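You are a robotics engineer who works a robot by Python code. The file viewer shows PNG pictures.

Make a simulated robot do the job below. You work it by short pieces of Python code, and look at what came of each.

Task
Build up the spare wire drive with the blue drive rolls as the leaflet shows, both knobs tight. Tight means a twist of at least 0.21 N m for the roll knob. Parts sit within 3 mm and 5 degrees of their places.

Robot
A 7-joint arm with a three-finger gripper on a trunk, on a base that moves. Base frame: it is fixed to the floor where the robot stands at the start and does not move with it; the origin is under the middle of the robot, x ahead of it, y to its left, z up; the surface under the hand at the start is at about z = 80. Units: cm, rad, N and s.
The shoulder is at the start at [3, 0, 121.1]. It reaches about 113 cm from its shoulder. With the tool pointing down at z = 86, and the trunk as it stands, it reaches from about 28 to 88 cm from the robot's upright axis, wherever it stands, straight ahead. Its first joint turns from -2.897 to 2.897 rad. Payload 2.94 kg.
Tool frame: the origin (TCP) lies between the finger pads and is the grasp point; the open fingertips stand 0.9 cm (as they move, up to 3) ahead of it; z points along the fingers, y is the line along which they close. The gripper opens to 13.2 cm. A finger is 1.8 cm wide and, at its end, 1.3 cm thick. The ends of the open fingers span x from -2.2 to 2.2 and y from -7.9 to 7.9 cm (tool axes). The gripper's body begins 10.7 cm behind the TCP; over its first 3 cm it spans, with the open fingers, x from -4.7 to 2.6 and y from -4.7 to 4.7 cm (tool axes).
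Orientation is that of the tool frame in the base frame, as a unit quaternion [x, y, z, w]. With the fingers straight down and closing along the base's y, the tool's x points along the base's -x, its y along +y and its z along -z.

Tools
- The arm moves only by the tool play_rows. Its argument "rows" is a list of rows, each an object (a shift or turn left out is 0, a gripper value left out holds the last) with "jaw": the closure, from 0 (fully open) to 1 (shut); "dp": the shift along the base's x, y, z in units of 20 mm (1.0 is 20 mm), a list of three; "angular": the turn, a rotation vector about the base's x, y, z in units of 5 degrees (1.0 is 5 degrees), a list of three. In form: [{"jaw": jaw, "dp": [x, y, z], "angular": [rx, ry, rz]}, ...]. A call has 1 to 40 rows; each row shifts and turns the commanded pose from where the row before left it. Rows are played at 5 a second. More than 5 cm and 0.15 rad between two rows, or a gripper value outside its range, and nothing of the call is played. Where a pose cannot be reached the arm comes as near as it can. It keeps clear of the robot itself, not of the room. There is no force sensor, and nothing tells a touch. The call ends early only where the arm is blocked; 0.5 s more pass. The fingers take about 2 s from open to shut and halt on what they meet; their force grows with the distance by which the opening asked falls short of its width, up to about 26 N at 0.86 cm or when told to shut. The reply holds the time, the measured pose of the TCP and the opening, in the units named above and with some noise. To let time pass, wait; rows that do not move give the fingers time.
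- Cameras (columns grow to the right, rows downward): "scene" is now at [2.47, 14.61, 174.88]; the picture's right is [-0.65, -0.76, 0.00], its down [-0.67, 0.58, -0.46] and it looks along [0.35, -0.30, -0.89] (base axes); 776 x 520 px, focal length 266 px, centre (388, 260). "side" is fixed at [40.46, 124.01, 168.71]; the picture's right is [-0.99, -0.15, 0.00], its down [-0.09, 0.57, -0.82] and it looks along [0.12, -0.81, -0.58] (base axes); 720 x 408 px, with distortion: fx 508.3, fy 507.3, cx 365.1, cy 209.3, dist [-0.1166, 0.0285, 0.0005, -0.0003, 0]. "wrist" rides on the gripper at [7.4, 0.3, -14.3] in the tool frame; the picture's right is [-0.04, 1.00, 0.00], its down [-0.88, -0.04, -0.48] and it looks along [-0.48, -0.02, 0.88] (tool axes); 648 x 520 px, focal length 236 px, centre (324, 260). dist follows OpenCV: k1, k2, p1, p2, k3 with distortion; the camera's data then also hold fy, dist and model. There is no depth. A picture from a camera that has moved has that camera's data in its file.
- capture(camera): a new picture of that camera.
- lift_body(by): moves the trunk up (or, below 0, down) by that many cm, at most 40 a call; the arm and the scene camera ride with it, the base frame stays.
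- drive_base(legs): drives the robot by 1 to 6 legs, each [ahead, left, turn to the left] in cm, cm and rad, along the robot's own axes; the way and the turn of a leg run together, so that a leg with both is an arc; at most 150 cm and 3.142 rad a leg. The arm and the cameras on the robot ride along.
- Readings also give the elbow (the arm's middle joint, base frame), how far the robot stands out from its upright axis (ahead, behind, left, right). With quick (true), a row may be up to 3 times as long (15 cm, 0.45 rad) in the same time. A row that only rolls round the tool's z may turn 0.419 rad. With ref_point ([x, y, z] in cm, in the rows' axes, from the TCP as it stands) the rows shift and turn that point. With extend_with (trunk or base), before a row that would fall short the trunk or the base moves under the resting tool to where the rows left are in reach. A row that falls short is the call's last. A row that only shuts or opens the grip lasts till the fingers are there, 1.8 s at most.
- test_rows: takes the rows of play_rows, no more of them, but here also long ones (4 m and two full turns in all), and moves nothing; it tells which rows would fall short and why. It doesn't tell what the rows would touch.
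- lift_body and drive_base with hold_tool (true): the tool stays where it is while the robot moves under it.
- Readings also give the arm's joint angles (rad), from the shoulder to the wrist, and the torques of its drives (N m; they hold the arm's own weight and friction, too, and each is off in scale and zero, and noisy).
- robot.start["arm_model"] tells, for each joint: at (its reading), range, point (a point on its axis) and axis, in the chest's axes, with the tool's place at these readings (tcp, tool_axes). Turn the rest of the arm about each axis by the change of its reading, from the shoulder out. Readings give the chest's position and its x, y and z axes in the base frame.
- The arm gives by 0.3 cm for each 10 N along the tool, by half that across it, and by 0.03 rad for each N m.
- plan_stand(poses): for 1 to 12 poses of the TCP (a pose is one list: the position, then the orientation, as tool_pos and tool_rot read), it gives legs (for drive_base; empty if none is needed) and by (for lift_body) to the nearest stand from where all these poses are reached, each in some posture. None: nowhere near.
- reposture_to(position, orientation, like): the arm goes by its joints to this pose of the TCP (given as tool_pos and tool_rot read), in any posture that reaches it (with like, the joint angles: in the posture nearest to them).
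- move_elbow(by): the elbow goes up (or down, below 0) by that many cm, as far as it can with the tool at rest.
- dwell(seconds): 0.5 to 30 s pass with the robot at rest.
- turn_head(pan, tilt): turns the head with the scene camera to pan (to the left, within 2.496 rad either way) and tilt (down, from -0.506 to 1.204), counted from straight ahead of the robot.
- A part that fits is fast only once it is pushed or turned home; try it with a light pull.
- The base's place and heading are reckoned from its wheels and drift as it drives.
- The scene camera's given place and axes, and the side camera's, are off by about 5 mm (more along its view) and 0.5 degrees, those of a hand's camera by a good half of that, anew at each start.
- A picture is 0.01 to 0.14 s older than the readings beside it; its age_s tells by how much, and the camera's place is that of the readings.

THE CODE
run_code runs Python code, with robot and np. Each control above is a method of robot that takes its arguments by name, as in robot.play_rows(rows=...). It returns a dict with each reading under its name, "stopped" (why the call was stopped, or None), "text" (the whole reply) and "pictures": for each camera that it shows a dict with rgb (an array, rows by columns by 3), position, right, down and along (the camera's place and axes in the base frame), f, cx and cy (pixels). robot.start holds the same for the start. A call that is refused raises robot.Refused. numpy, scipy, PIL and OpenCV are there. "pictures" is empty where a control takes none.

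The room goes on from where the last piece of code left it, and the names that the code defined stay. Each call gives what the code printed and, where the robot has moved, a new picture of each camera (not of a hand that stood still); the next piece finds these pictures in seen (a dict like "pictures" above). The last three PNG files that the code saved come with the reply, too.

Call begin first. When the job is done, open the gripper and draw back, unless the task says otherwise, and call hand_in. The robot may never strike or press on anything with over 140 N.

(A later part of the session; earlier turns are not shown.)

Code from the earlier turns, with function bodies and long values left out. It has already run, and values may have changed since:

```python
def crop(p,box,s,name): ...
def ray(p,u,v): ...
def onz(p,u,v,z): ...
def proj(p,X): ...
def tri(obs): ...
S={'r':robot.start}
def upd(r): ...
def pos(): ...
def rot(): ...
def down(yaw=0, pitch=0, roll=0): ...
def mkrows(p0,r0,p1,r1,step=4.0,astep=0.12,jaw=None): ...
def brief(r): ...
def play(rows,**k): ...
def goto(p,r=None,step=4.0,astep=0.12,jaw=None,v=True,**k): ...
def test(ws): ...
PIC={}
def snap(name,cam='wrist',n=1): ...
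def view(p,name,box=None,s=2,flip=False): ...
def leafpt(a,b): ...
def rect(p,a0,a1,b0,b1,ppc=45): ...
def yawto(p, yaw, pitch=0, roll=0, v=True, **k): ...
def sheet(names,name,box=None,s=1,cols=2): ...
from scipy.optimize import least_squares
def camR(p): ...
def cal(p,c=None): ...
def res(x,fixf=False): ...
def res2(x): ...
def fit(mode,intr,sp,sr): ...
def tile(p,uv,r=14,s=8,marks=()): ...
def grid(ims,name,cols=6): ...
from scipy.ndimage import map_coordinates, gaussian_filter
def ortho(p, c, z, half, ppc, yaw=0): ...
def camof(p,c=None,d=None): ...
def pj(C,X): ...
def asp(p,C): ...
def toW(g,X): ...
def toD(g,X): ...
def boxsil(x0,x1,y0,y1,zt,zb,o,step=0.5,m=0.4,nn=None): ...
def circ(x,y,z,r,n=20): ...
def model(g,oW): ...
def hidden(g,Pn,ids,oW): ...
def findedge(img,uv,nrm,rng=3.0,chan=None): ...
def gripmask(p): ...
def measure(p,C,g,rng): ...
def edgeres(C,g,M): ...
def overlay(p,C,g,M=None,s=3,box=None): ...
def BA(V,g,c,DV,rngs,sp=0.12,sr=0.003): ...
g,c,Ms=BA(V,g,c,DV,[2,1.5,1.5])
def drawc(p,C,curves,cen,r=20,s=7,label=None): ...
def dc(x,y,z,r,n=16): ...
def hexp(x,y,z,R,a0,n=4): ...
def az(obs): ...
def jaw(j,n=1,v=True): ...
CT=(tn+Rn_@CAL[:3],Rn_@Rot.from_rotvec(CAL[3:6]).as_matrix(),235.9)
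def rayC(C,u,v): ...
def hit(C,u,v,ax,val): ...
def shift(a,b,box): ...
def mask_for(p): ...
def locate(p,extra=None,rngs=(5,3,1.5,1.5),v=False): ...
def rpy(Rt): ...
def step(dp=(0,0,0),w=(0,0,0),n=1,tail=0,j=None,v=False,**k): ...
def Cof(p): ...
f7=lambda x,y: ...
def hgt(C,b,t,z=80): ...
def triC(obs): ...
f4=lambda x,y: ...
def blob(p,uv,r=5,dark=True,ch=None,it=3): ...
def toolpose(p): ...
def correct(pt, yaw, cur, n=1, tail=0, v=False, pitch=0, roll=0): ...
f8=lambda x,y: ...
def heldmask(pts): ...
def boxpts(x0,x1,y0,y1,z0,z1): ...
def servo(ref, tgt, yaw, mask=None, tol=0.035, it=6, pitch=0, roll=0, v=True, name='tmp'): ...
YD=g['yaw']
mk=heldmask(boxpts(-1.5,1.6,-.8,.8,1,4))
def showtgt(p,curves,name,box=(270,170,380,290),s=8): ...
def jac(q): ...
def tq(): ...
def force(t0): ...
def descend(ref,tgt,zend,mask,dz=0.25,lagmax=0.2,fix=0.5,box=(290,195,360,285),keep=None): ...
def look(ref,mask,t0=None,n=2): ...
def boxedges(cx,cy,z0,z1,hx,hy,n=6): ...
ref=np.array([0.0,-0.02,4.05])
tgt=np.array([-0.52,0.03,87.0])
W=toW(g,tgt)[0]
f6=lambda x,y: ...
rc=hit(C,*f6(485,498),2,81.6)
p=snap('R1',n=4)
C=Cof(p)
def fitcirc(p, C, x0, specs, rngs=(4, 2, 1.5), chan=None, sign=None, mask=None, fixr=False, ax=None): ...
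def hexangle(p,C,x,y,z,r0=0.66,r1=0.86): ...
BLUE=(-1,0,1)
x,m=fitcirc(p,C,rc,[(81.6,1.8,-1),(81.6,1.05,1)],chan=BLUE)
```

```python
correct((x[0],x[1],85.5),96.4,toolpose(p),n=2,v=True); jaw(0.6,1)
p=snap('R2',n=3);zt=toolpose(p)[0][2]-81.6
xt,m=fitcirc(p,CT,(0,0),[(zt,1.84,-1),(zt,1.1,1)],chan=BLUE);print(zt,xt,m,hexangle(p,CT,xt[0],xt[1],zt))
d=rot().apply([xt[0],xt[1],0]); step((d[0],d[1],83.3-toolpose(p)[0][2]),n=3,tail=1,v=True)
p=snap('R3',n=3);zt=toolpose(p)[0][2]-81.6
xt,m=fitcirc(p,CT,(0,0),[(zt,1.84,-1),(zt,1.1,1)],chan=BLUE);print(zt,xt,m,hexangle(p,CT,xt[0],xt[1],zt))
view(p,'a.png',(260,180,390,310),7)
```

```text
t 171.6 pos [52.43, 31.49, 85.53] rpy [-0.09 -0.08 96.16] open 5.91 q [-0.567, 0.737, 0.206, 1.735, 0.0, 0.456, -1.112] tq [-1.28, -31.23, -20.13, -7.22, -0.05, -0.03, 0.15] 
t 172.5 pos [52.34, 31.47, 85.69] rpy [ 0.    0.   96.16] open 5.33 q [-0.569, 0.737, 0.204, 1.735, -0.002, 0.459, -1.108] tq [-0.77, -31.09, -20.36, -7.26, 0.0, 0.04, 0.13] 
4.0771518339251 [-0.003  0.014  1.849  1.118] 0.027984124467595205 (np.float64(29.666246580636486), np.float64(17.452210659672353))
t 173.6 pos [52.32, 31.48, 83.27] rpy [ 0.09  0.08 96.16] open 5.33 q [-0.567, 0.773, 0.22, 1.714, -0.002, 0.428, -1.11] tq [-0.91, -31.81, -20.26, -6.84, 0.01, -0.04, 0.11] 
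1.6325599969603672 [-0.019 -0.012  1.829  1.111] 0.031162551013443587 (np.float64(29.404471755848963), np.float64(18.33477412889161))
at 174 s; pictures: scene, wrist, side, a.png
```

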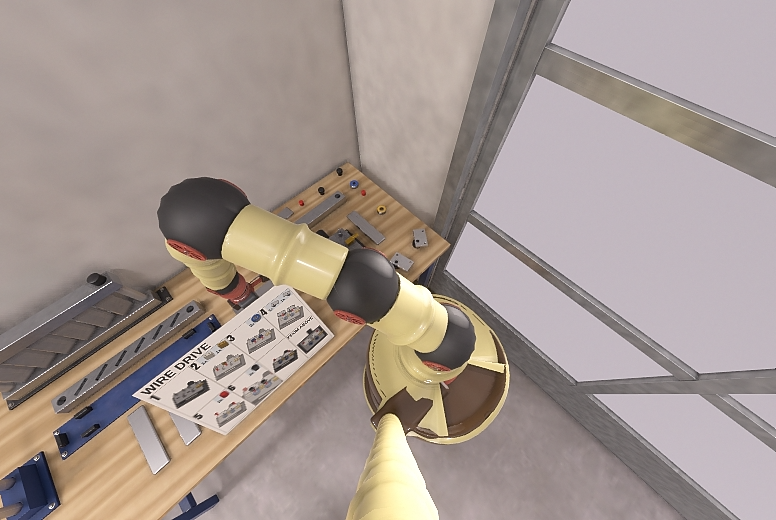

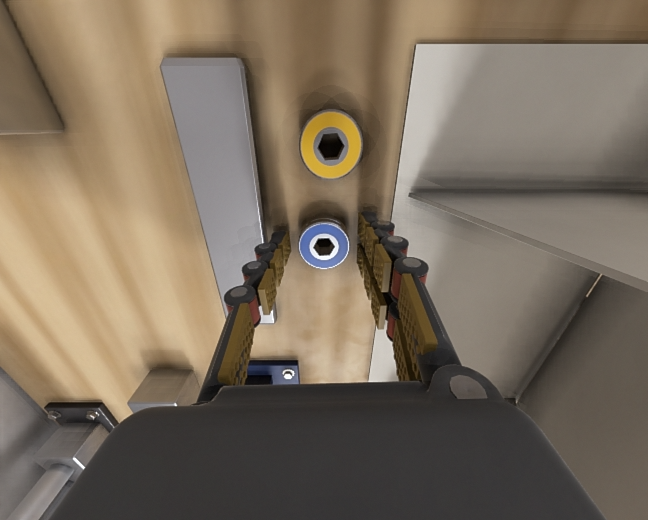

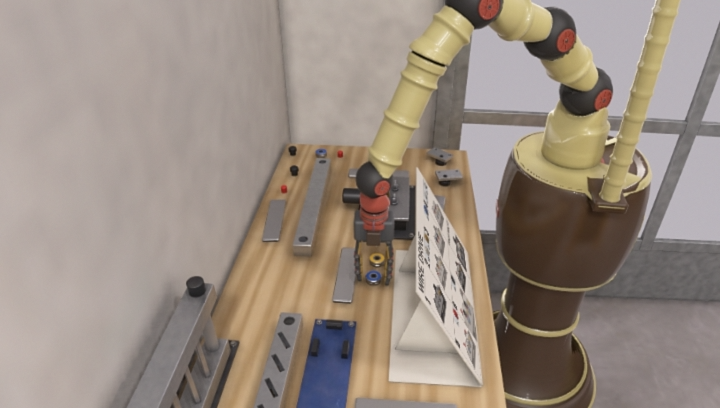

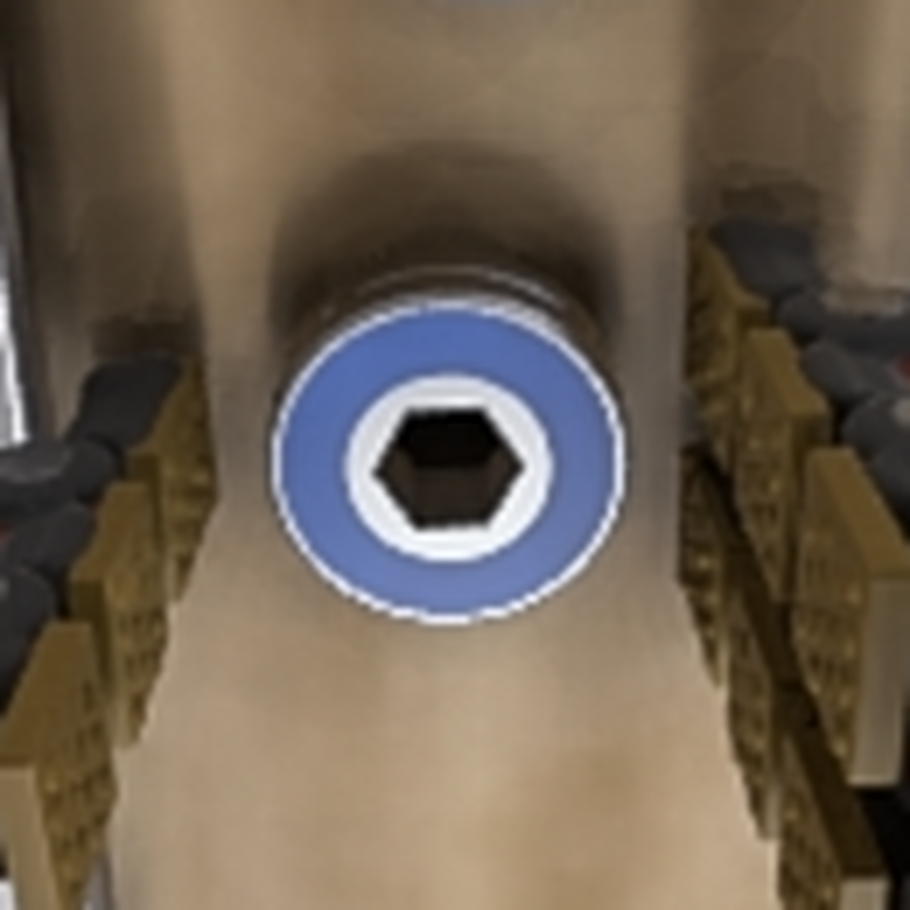

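```python
jaw(0.67,0,v=False);jaw(0.71,0,v=False);jaw(1.0,2)
step((0,0,3),n=3,tail=1,v=True)
p=snap('R4',n=3);zt=1.68
xt,m=fitcirc(p,CT,(0,0),[(zt,1.84,-1),(zt,1.1,1)],chan=BLUE);print(zt,xt,m,hexangle(p,CT,xt[0],xt[1],zt))
view(p,'a.png',(260,180,390,310),7)
```

```text
t 176.9 pos [52.25, 31.47, 83.24] rpy [ 0.    0.   96.16] open 3.94 q [-0.567, 0.771, 0.222, 1.716, 0.0, 0.424, -1.112] tq [-0.81, -31.61, -20.56, -7.28, 0.04, -0.03, 0.12] 
t 178.0 pos [52.27, 31.34, 86.08] rpy [ 0.    0.   96.16] open 3.94 q [-0.565, 0.721, 0.211, 1.737, 0.0, 0.466, -1.114] tq [-0.47, -32.08, -21.06, -7.51, -0.07, -0.05, 0.1] 
1.68 [-0.07  -0.004  1.846  1.123] 0.03482143198025849 (np.float64(-29.462182152781903), np.float64(14.951474135993216))
at 178 s; pictures: scene, wrist, side, a.png
```

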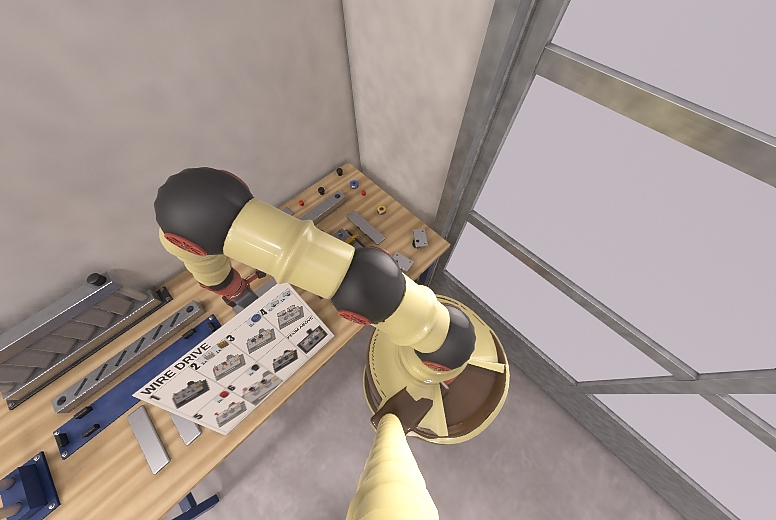

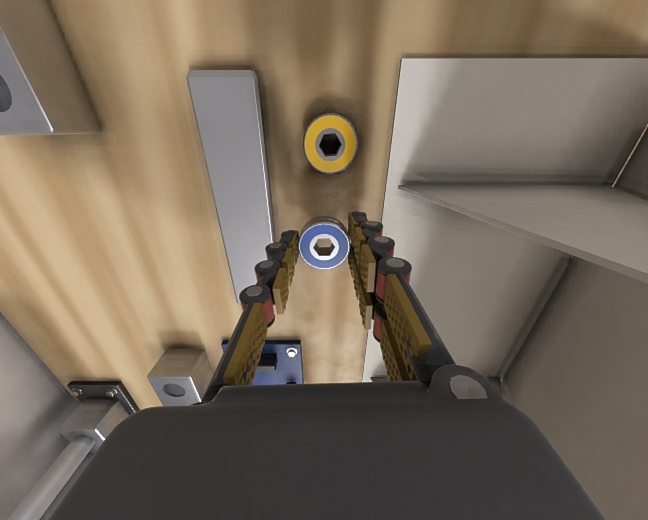

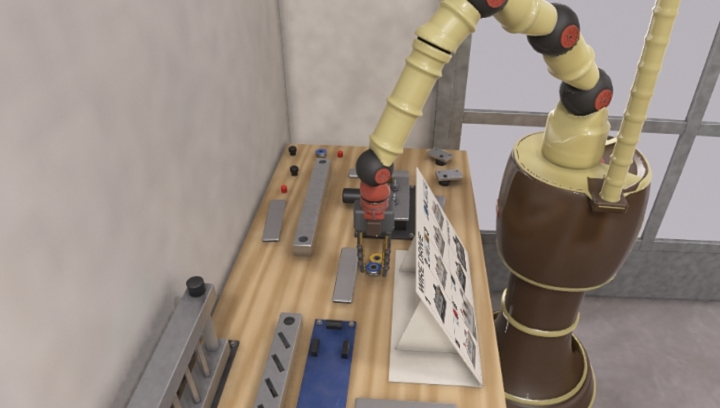

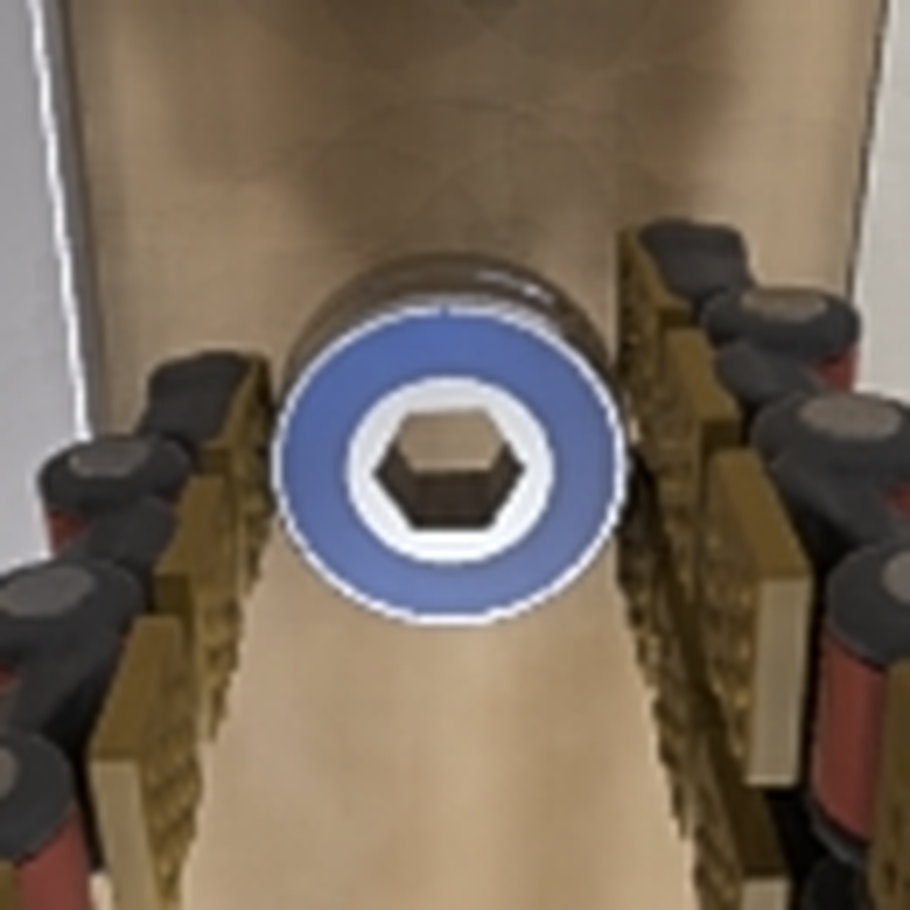

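```python
step((2,0,12),n=4)
ref=np.array([-0.05,0.0,3.25]);tgt=np.array([-2.57,3.64,89.2]);W=toW(g,tgt)[0]
mkR=heldmask(np.r_[circ(0,0,1.6,2.1)[0],circ(0,0,3.3,2.1)[0]])
yawto((55,10,99),YD+90); yawto((W[0],W[1],96),YD+90); goto((W[0],W[1],93.2),down(YD+90),step=2)
p=servo(ref,tgt,YD+90,mkR,tol=0.06,it=4)
showtgt(p,[(p['C'],dc(-2.57,3.64,z,r_,12),'lime') for z,r_ in((85.86,1.2),(88.5,.3))],'b.png',(270,170,380,290))
tgt[2]=88.0;p=servo(ref,tgt,YD+90,mkR,tol=0.04,it=5)
p,zc=descend(ref,tgt,85.3,mkR,dz=0.25,lagmax=0.22,box=(285,200,365,285))
```

```text
t 181.0 pos [54.96, 9.81, 98.99] rpy [-0.31  0.34 93.97] open 3.94 q [-0.188, 0.417, 0.213, 1.92, -0.009, 0.583, -1.442] tq [-0.39, -25.65, -19.94, -9.02, 0.01, 0.09, 0.03] 
t 181.8 pos [50.22, 4.66, 96.06] rpy [ 0.16 -0.   93.4 ] open 3.94 q [-0.098, 0.356, 0.271, 2.037, 0.0, 0.475, -1.534] tq [-0.8, -23.27, -18.77, -7.87, 0.1, 0.0, 0.03] 
t 182.6 pos [50.22, 4.61, 93.17] rpy [ 0.25  0.07 93.4 ] open 3.94 q [-0.094, 0.4, 0.3, 2.025, 0.0, 0.417, -1.536] tq [-1.14, -24.5, -18.53, -6.84, -0.07, 0.06, 0.12] 
 err [0.008 0.007 0.641] ang [-0.179  0.133 -0.245] n 195
 err [-0.008 -0.084  0.045] ang [ 0.178 -0.151  0.236] n 188
 err [ 0.05   0.005 -0.024] ang [ 0.18  -0.151  0.251] n 186
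 err [0.049 0.005 1.176] ang [ 0.181 -0.153  0.25 ] n 186
 err [ 0.077  0.05  -0.039] ang [ 0.049 -0.211 -0.321] n 169
 err [ 0.035 -0.026 -0.051] ang [-0.249  0.221  0.085] n 168
 err [ 0.019  0.004 -0.016] ang [ 0.097 -0.109  0.037] n 169
cmd 87.73 z 87.73 lag 0.00 xy [-0.016 -0.017] rpy [-0.061 -0.12  93.714] F [ 0.4 -0.9 -0.4] open 3.94
cmd 87.48 z 87.50 lag 0.01 xy [-0.07  -0.014] rpy [-0.065 -0.081 93.656] F [ 0.1 -0.3  0.6] open 3.94
cmd 87.23 z 87.31 lag 0.08 xy [-0.024  0.021] rpy [-0.028 -0.131 93.717] F [ 0.  -0.6  1.2] open 3.94
cmd 86.98 z 87.01 lag 0.03 xy [ 0.005 -0.024] rpy [ 0.022 -0.111 93.759] F [ 0.1 -2.1  1.1] open 3.94
cmd 86.73 z 86.84 lag 0.11 xy [-0.016 -0.022] rpy [-0.138 -0.006 93.736] F [ 0.7 -3.1  1.1] open 3.94
cmd 86.48 z 86.53 lag 0.05 xy [ 0.013 -0.023] rpy [-0.036 -0.143 93.706] F [ 0.2 -2.   0.6] open 3.94
cmd 86.23 z 86.34 lag 0.11 xy [-0.02 -0.02] rpy [-0.288 -0.093 93.695] F [ 1.9 -1.1  0.5] open 3.94
cmd 85.98 z 86.03 lag 0.05 xy [-0.023 -0.022] rpy [-0.054 -0.187 93.732] F [ 0.9 -0.6 -0.3] open 3.94
cmd 85.73 z 86.03 lag 0.29 xy [-0.018 -0.02 ] rpy [-0.254 -0.118 93.732] F [ 0.9 -2.5  4.8] open 3.94
at 191 s; pictures: scene, wrist, side, b.png, a.png
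```

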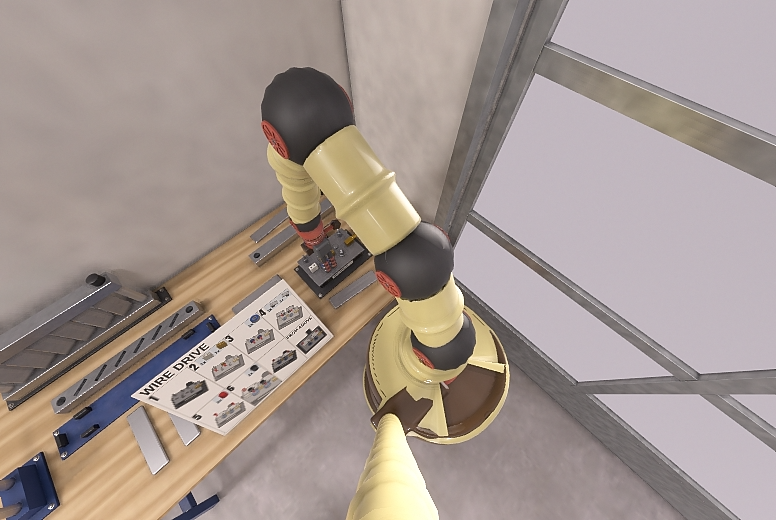

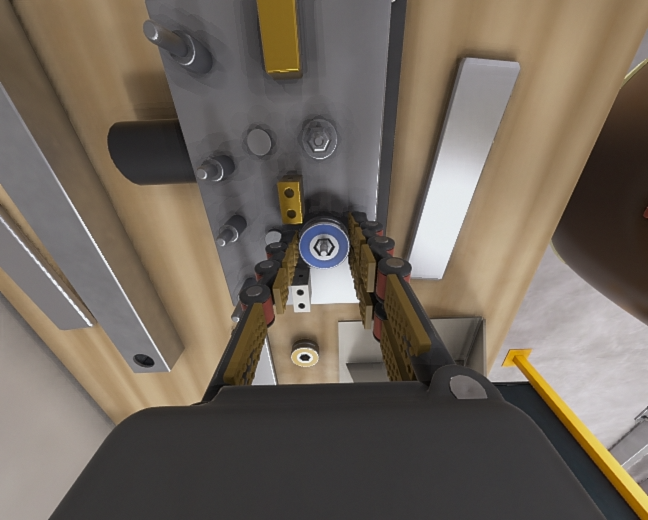

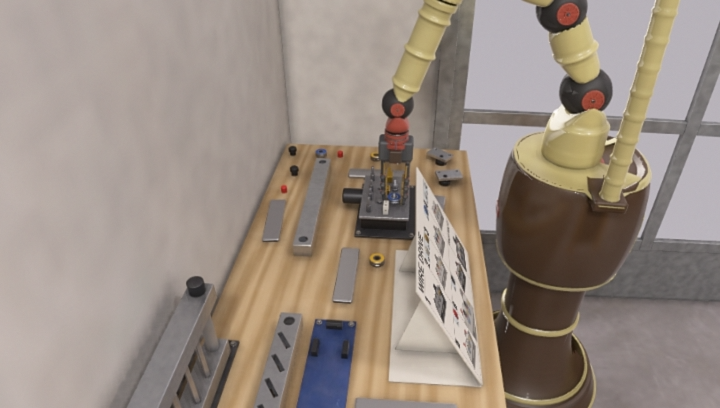

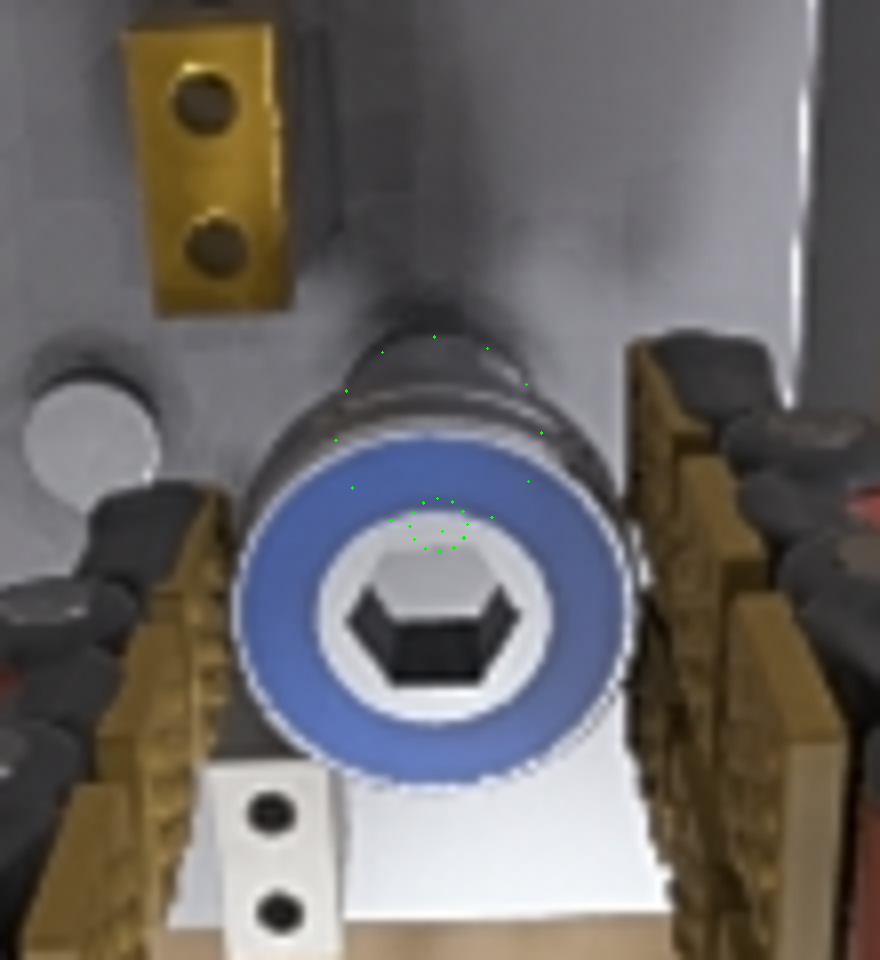

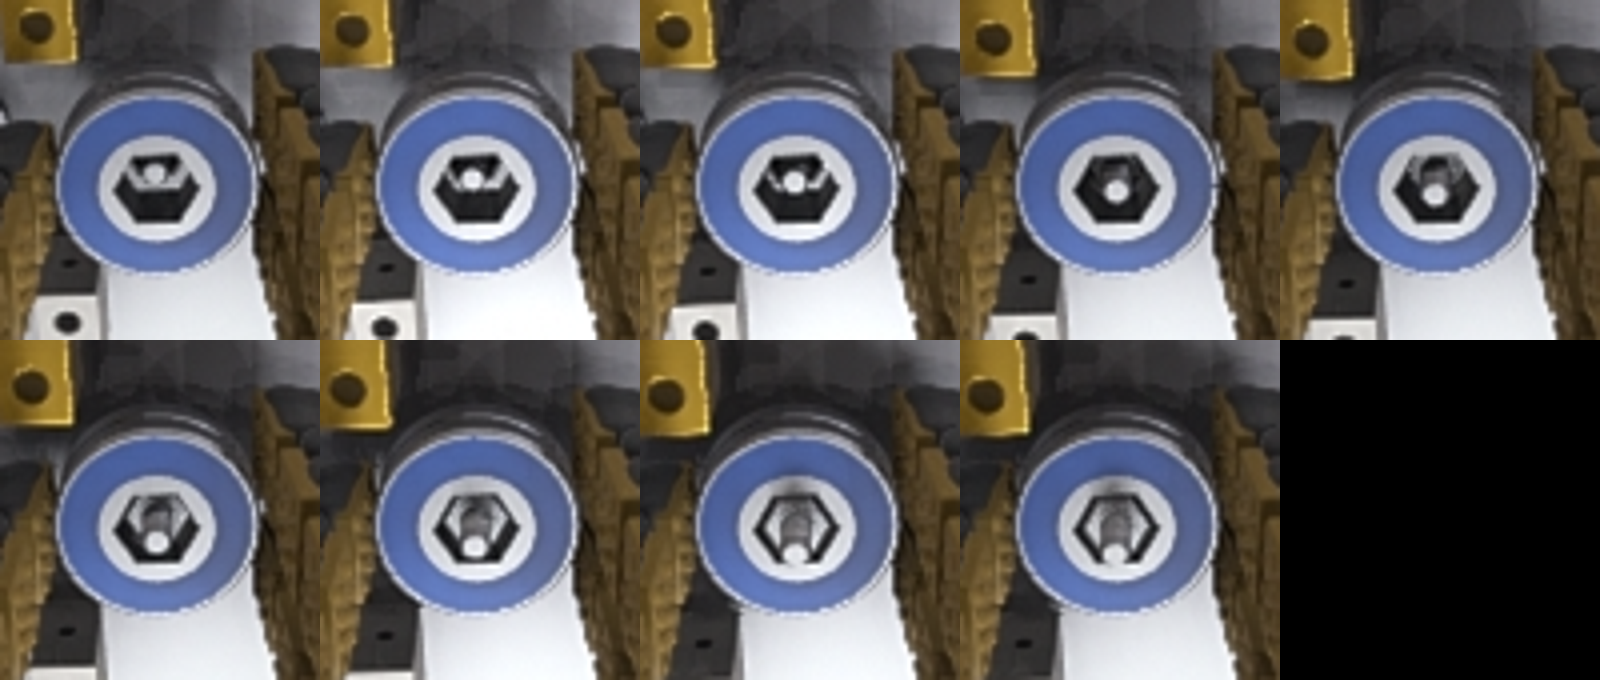

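```python
t0=tq();step((0,0,-0.3),tail=1);look(ref,mkR,t0);step((0,0,0.5),tail=1);look(ref,mkR,t0)
jaw(0.63,1); step((0,0,7),n=3,tail=1,v=True)
p=snap('A1',n=3);locate(p,v=True);view(p,'a.png',(230,110,420,300),5)
for P_ in [(79.3,-30,83.2),(85.7,-5,84),(86,-15,85),(90.2,-28.7,85)]:
    print(P_);test([((P_[0],P_[1],100),down(0)),(P_,down(0))])
print(robot.plan_stand(poses=[[90.2,-28.7,84,0,1,0,0],[90.2,-28.7,96,0,1,0,0],[50,0,92,0,1,0,0]])['text'])
```

```text
ref [-2.587  3.62  86.024] rpy [-0.275 -0.136 93.731] read [50.12  4.31 89.41] F [-1.   1.5  8.1] open 3.94
ref [-2.581  3.619 86.029] rpy [-0.021 -0.081 93.711] read [50.13  4.31 89.42] F [-0.5 -0.2 -2.7] open 3.94
t 193.4 pos [50.07, 4.44, 89.43] rpy [-0.08 -0.08 93.81] open 4.85 q [-0.093, 0.461, 0.34, 1.997, 0.003, 0.34, -1.548] tq [-1.19, -25.02, -18.03, -5.83, -0.01, -0.03, 0.14] 
t 194.8 pos [50.17, 4.51, 96.35] rpy [-0.08 -0.08 93.81] open 4.85 q [-0.093, 0.34, 0.286, 2.032, 0.002, 0.478, -1.546] tq [-1.16, -23.01, -17.97, -7.68, 0.02, -0.03, 0.15] 
loc n 238 med 0.15 d [0.162 0.048 0.014] [-0.113  0.021  0.012]
(79.3, -30, 83.2)
every row is in reach
(85.7, -5, 84)
every row is in reach
(86, -15, 85)
every row is in reach
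(90.2, -28.7, 85)
would fall short: row 1, 2 (row 1: the arm is stretched; short by 5.7 cm and 0.192 rad; no clear posture reaches the last pose from here; it does with the base 20.0 cm ahead and 0.0 to the left; it does with the tool turned by [0.0, -0.524, 0.0] rad about the base axes; with extend_with the robot looks for a place from which the rows are in reach)
legs: [[15.0, -7.5, 0.0]]
by: 10.0
at 195 s; pictures: scene, wrist, side, a.png
```

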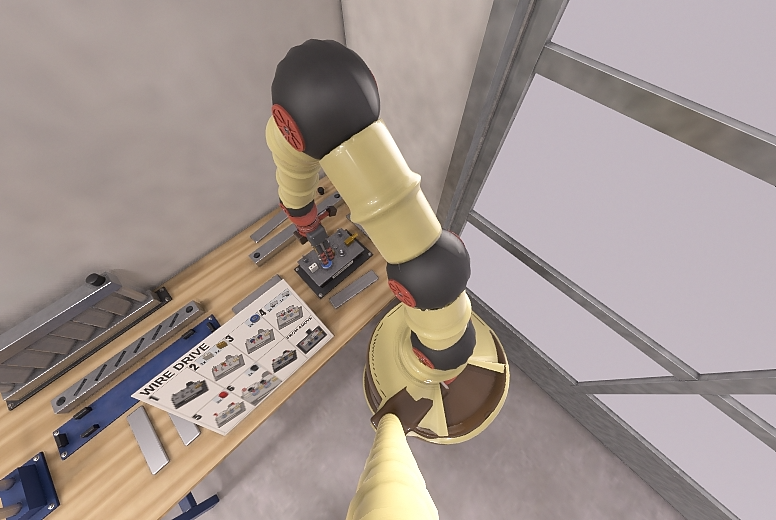

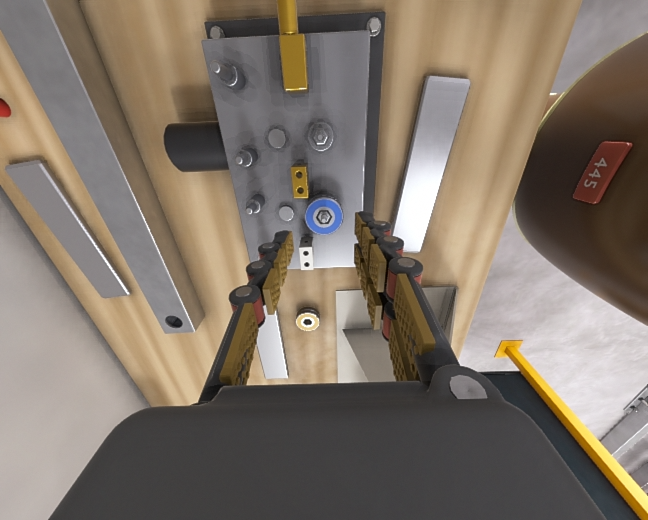

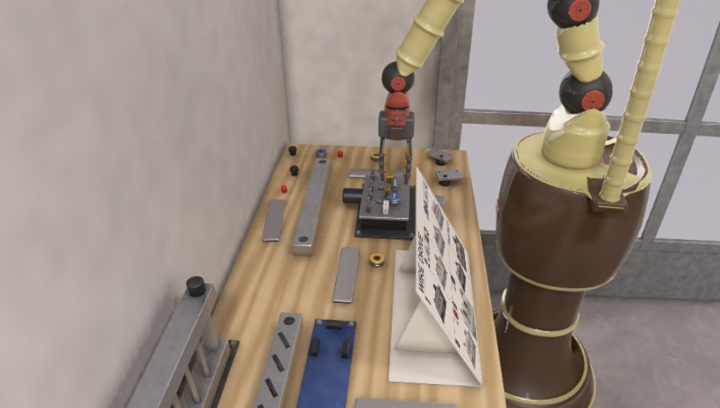

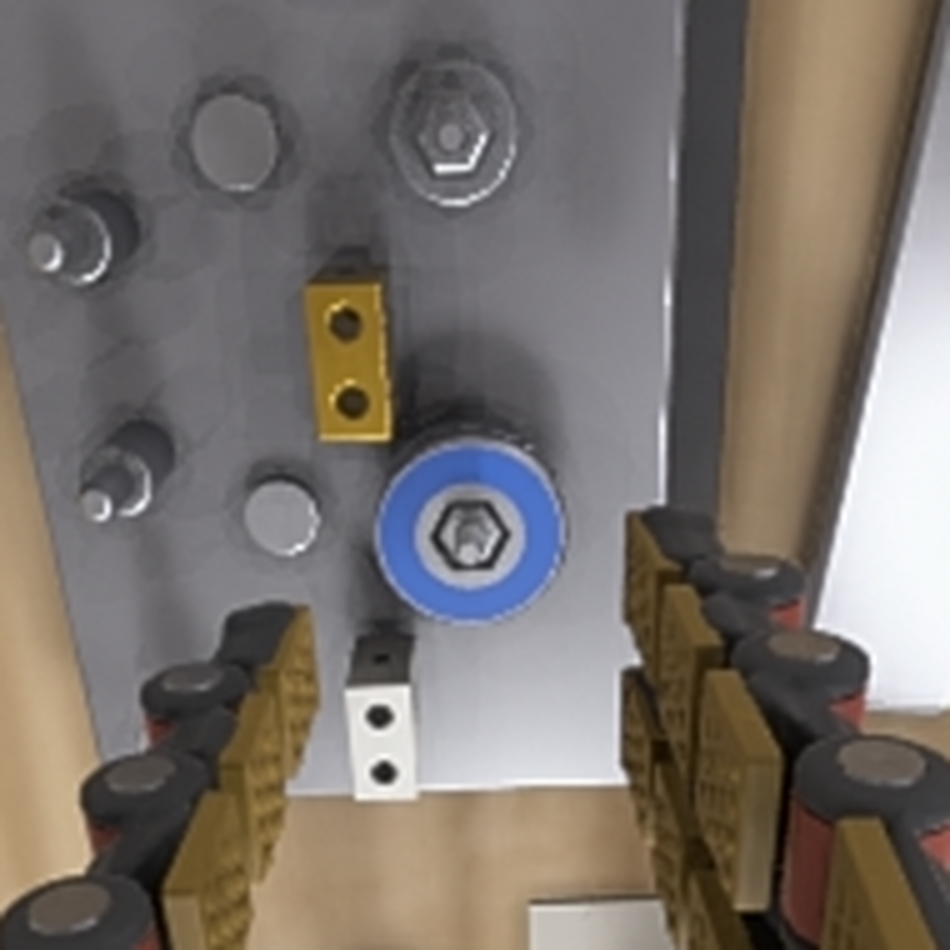

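```python
yawto((62,-12,99),45,jaw=0.5); yawto((77.5,-29,94),0); step(tail=1); p=snap('R5',n=4); C=Cof(p)
x,m=fitcirc(p,C,(79.3,-29.9),[(81.6,1.84,-1),(81.6,1.1,1)],chan=BLUE,rngs=(8,4,2,1.5));print(x,m,hexangle(p,C,x[0],x[1],81.6))
ortho(asp(p,C),(80,-26),81.6,(14,14),36).save('a.png')
```

```text
t 197.5 pos [62.09, -11.95, 99.03] rpy [ 0.04  0.11 45.03] open 6.58 q [0.201, 0.532, 0.192, 1.695, -0.002, 0.721, -0.984] tq [-0.42, -28.6, -21.79, -10.44, 0.03, 0.08, 0.09] 
t 199.6 pos [77.45, -28.87, 93.86] rpy [0. 0. 0.] open 6.58 q [0.374, 1.068, 0.03, 1.004, 0.0, 1.035, -0.374] tq [-0.75, -40.05, -26.67, -12.83, -0.02, 0.1, 0.07] 
[ 79.36  -29.258   1.849   1.076] 0.02841316808269554 (np.float64(10.016088008438151), np.float64(6.509316974646668))
at 201 s; pictures: scene, wrist, side, a.png
```

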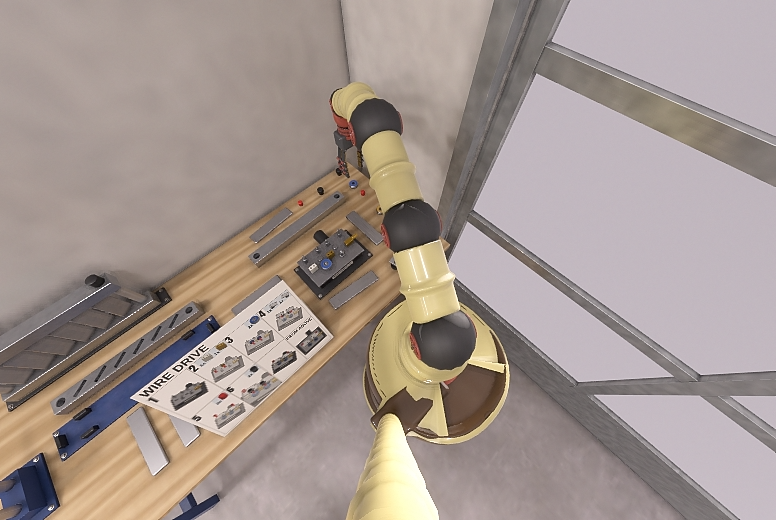

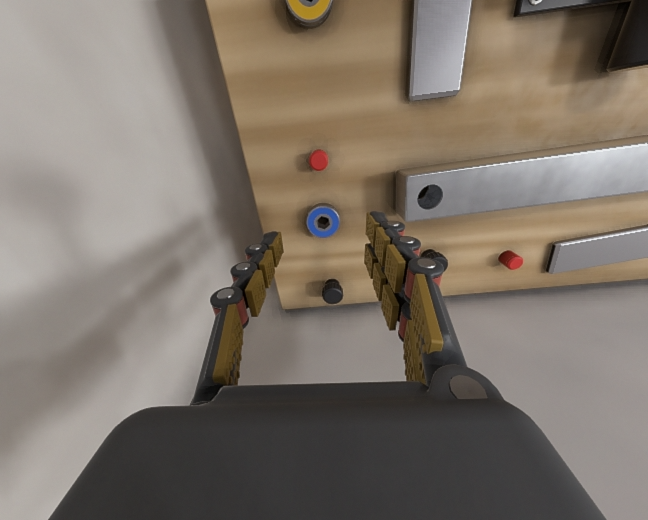

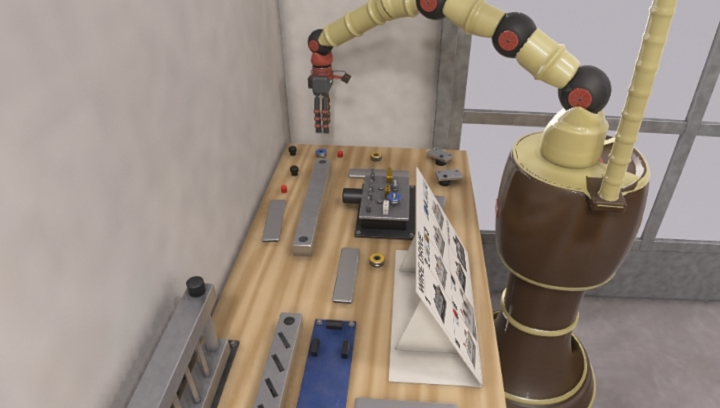

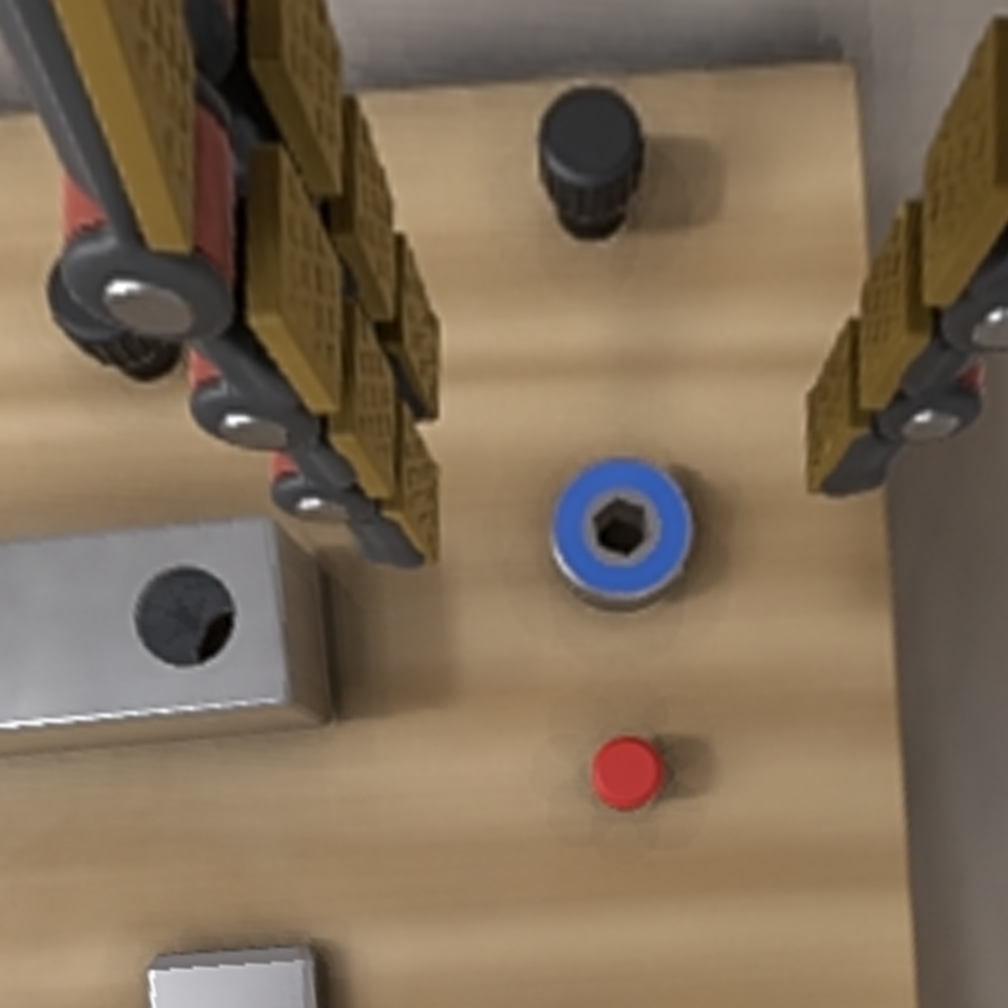

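```python
yawto((x[0],x[1],87),-21,jaw=0.6,step=2.5); step(tail=1)
def rollfit(x0=(0,0),ztop=81.6):
    p=snap('tmp',n=3);zt=toolpose(p)[0][2]-ztop
    xt,m=fitcirc(p,CT,x0,[(zt,1.84,-1),(zt,1.1,1)],chan=BLUE,rngs=(6,3,1.5));h=hexangle(p,CT,xt[0],xt[1],zt);dh=(h[0]%60)-30
    print('zt',round(zt,2),xt,round(m,3),'hex off',round(dh,2),round(h[1],1));return p,xt,dh
p,xt,dh=rollfit()
d=rot().apply([xt[0],xt[1],0]); step((d[0],d[1],85.3-toolpose(p)[0][2]),(0,0,-dh),n=2,tail=1,v=True)
p,xt,dh=rollfit()
d=rot().apply([xt[0],xt[1],0]); step((d[0],d[1],83.3-toolpose(p)[0][2]),(0,0,-dh*0.7),n=3,tail=1,v=True)
p,xt,dh=rollfit();view(p,'a.png',(260,180,390,310),7)
```

```text
t 202.0 pos [79.41, -29.33, 87.38] rpy [  0.04  -0.23 -21.32] open 5.26 q [0.368, 1.213, 0.026, 0.876, 0.002, 1.018, 0.003] tq [-1.0, -41.16, -26.23, -12.38, 0.01, -0.04, 0.15] 
zt 5.58 [0.029 0.088 1.842 1.084] 0.026 hex off -3.12 7.3
t 203.5 pos [79.46, -29.2, 85.33] rpy [  0.09   0.13 -18.3 ] open 5.26 q [0.368, 1.244, 0.03, 0.852, 0.002, 1.009, -0.051] tq [-0.85, -41.9, -26.35, -12.26, 0.04, -0.1, 0.15] 
zt 3.68 [0.068 0.038 1.835 1.086] 0.019 hex off 0.67 7.1
t 204.7 pos [79.2, -29.11, 83.29] rpy [  0.09   0.13 -18.3 ] open 5.26 q [0.367, 1.269, 0.037, 0.841, 0.002, 0.99, -0.049] tq [-0.59, -42.09, -26.49, -12.23, 0.11, -0.08, 0.06] 
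zt 1.69 [-0.128 -0.044  1.833  1.086] 0.022 hex off 0.76 7.1
at 205 s; pictures: scene, wrist, side, a.png
```

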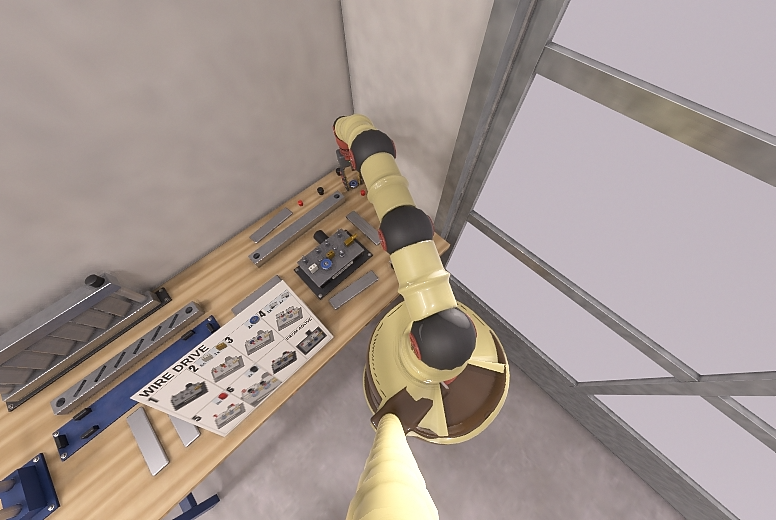

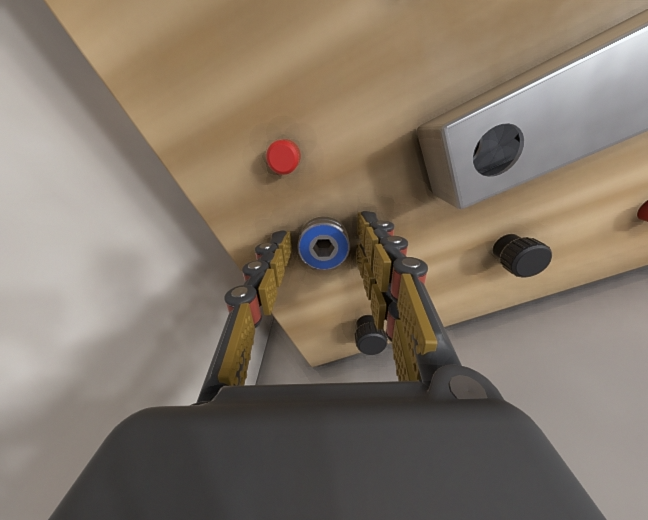

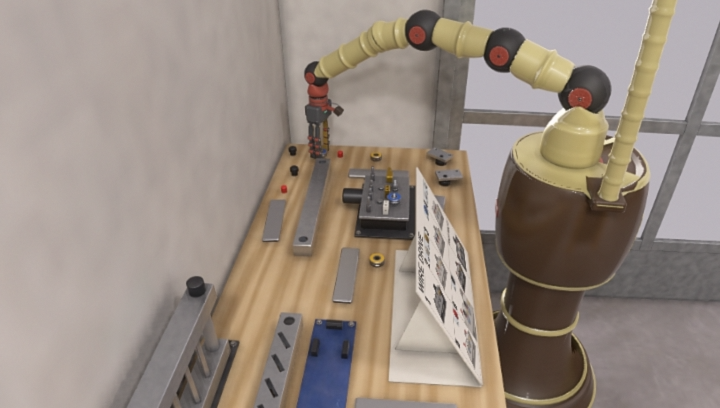

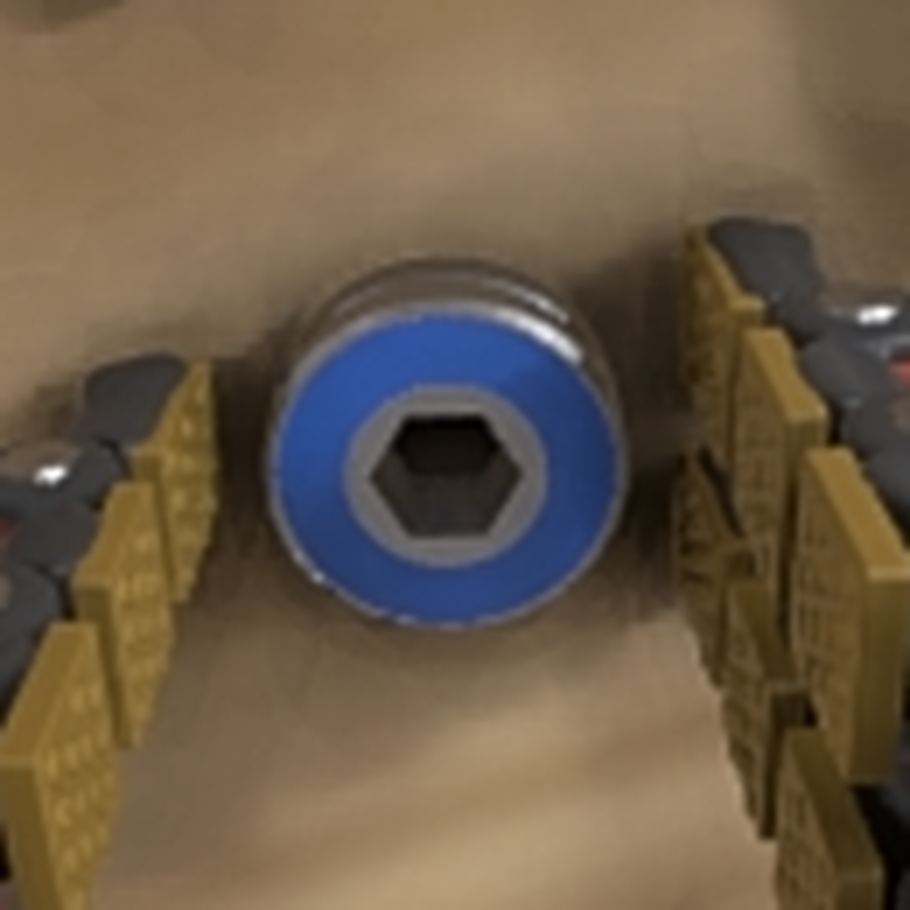

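```python
d=rot().apply([xt[0]*0.7,xt[1],0]); step((d[0],d[1],0),tail=1)
jaw(0.67,0,v=False);jaw(0.71,0,v=False);jaw(1.0,2)
step((0,0,3),n=3,tail=1,v=True)
p=snap('R6',n=3);zt=1.68
xt,m=fitcirc(p,CT,(0,0),[(zt,1.84,-1),(zt,1.1,1)],chan=BLUE);h=hexangle(p,CT,xt[0],xt[1],zt);print(zt,xt,m,h)
view(p,'a.png',(260,180,390,310),7)
```

```text
t 208.5 pos [79.4, -29.25, 83.28] rpy [ -0.19  -0.26 -18.53] open 3.91 q [0.367, 1.269, 0.038, 0.84, 0.0, 0.983, -0.042] tq [-1.04, -41.51, -26.49, -12.42, 0.14, -0.07, 0.1] 
t 209.5 pos [79.41, -29.17, 86.28] rpy [ -0.21  -0.15 -18.53] open 3.91 q [0.367, 1.227, 0.035, 0.86, 0.0, 1.009, -0.042] tq [-0.91, -42.18, -27.54, -13.05, 0.03, 0.03, 0.15] 
1.68 [ 0.028 -0.007  1.844  1.09 ] 0.034219787103939546 (np.float64(-29.79264979796392), np.float64(3.121120473457898))
at 209 s; pictures: scene, wrist, side, a.png
```

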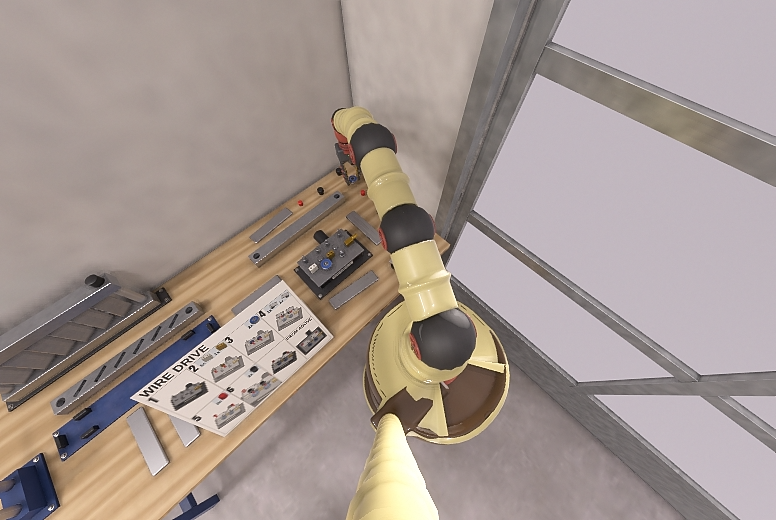

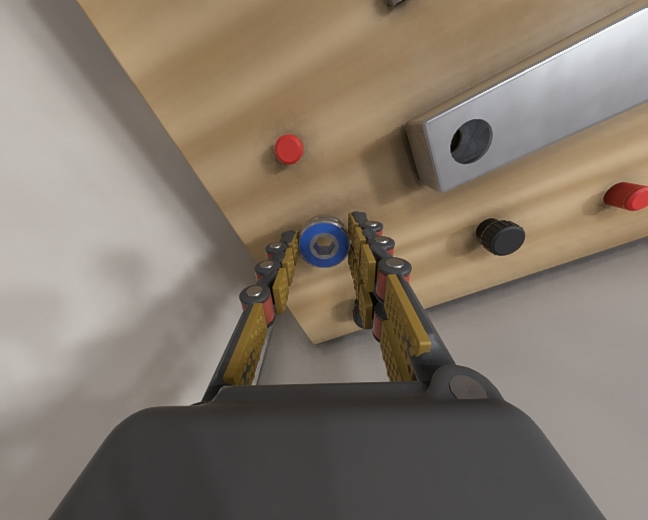

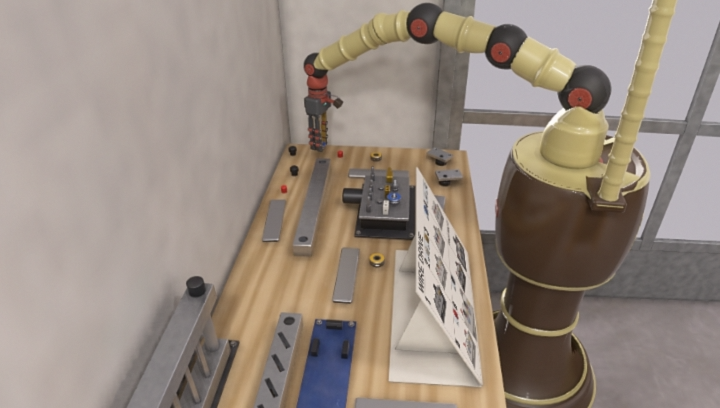

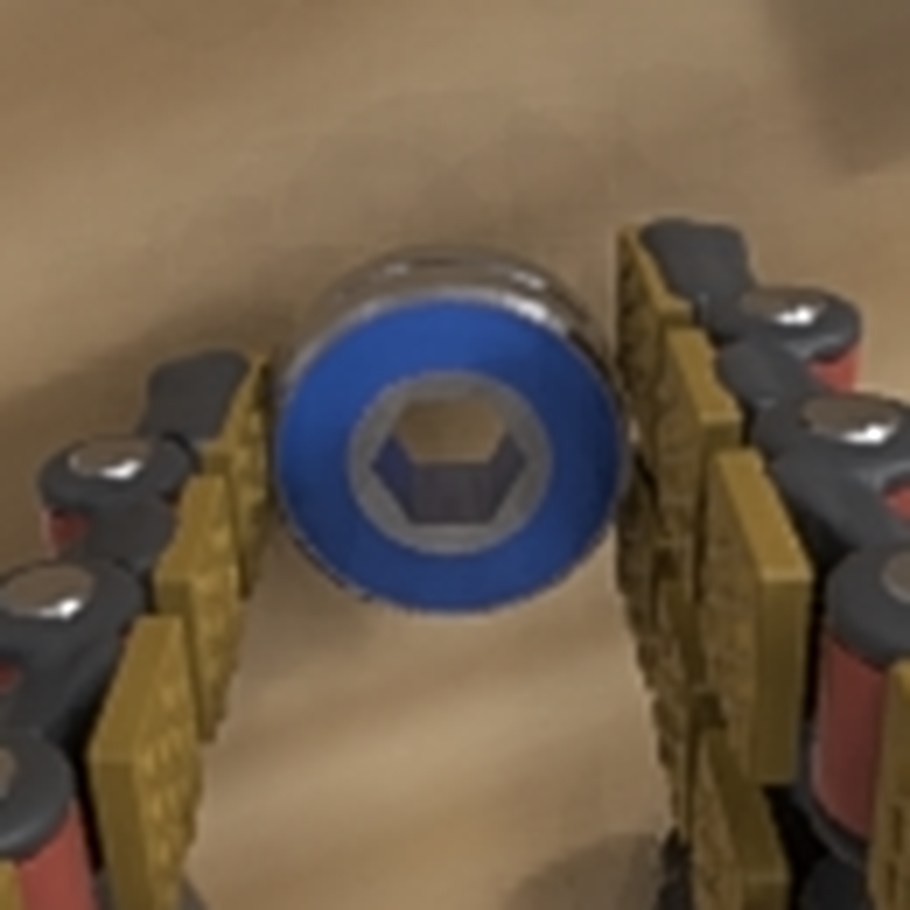

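```python
step((-2,0,9),n=4)
ref=np.array([0.03,0.0,3.28]);tgt=np.array([-2.57,-3.56,89.2]);W=toW(g,tgt)[0]
yawto((60,-12,99),45); yawto((W[0],W[1],96),YD+90); goto((W[0],W[1],93.2),down(YD+90),step=2)
p=servo(ref,tgt,YD+90,mkR,tol=0.08,it=3)
overlay(p,p['C'],g,p['M'],s=2.5,box=(150,40,520,380)).save('b.png')
tgt[2]=88.0;p=servo(ref,tgt,YD+90,mkR,tol=0.04,it=5)
p,zc=descend(ref,tgt,85.3,mkR,dz=0.25,lagmax=0.25,box=(285,200,365,285))
```

```text
t 213.1 pos [60.33, -11.81, 99.19] rpy [-0.3  -0.12 45.28] open 3.91 q [0.209, 0.466, 0.281, 1.703, 0.002, 0.682, -1.0] tq [-0.31, -28.67, -22.41, -10.54, 0.06, 0.03, 0.09] 
t 215.8 pos [50.45, -2.85, 95.88] rpy [ 0.17  0.16 93.4 ] open 3.91 q [0.061, 0.29, 0.391, 1.962, -0.007, 0.497, -1.684] tq [-1.21, -22.89, -19.46, -8.3, -0.09, 0.03, 0.17] 
t 216.7 pos [50.56, -2.71, 93.39] rpy [-0.08 -0.08 93.81] open 3.91 q [0.061, 0.332, 0.417, 1.944, 0.007, 0.445, -1.707] tq [-0.5, -24.32, -19.38, -7.62, 0.08, -0.04, 0.1] 
 err [ 0.023 -0.097  0.797] ang [0.017 0.071 0.181] n 149
 err [ 0.035 -0.009 -0.119] ang [-0.05   0.142 -0.381] n 153
 err [-0.01  -0.056  0.063] ang [-0.031  0.067  0.159] n 150
 err [-0.012 -0.057  1.264] ang [-0.026  0.06   0.167] n 151
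 err [0.029 0.059 0.034] ang [-0.005 -0.42   0.096] n 150
 err [ 0.033 -0.04  -0.091] ang [ 0.309  0.036 -0.4  ] n 152
 err [-0.034  0.017  0.046] ang [-0.449  0.024  0.155] n 148
 err [-0.064 -0.071 -0.066] ang [0.215 0.156 0.082] n 146
cmd 87.68 z 87.68 lag -0.00 xy [ 0.02  -0.033] rpy [ 0.203 -0.233 93.809] F [ 0.3 -0.1  0.3] open 3.91
cmd 87.43 z 87.39 lag -0.05 xy [-0.009 -0.002] rpy [ 0.184 -0.195 93.775] F [ 0.7 -0.4 -0.5] open 3.91
cmd 87.18 z 87.21 lag 0.02 xy [ 0.012 -0.033] rpy [ 0.205 -0.272 93.799] F [ 0.5 -0.   0.2] open 3.91
cmd 86.93 z 86.93 lag -0.00 xy [-0.017  0.   ] rpy [ 0.128 -0.241 93.773] F [ 0.6 -1.1  0.9] open 3.91
cmd 86.68 z 86.76 lag 0.08 xy [-0.01   0.004] rpy [ 0.092 -0.186 93.757] F [ 1.4 -1.3 -0.2] open 3.91
cmd 86.43 z 86.49 lag 0.05 xy [-0.015  0.002] rpy [ 0.057 -0.131 93.752] F [ 1.5 -2.3  0.2] open 3.91
cmd 86.18 z 86.20 lag 0.02 xy [-0.018  0.003] rpy [ 0.082 -0.14  93.756] F [ 1.8 -2.   0.5] open 3.91
cmd 85.93 z 85.99 lag 0.05 xy [-0.025  0.006] rpy [ 0.028 -0.127 93.758] F [ 2.1 -1.8  2. ] open 3.91
cmd 85.68 z 85.98 lag 0.30 xy [-0.022  0.002] rpy [-0.113 -0.127 93.765] F [ 1.5 -1.5  7.5] open 3.91
at 225 s; pictures: scene, wrist, side, b.png, a.png
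```

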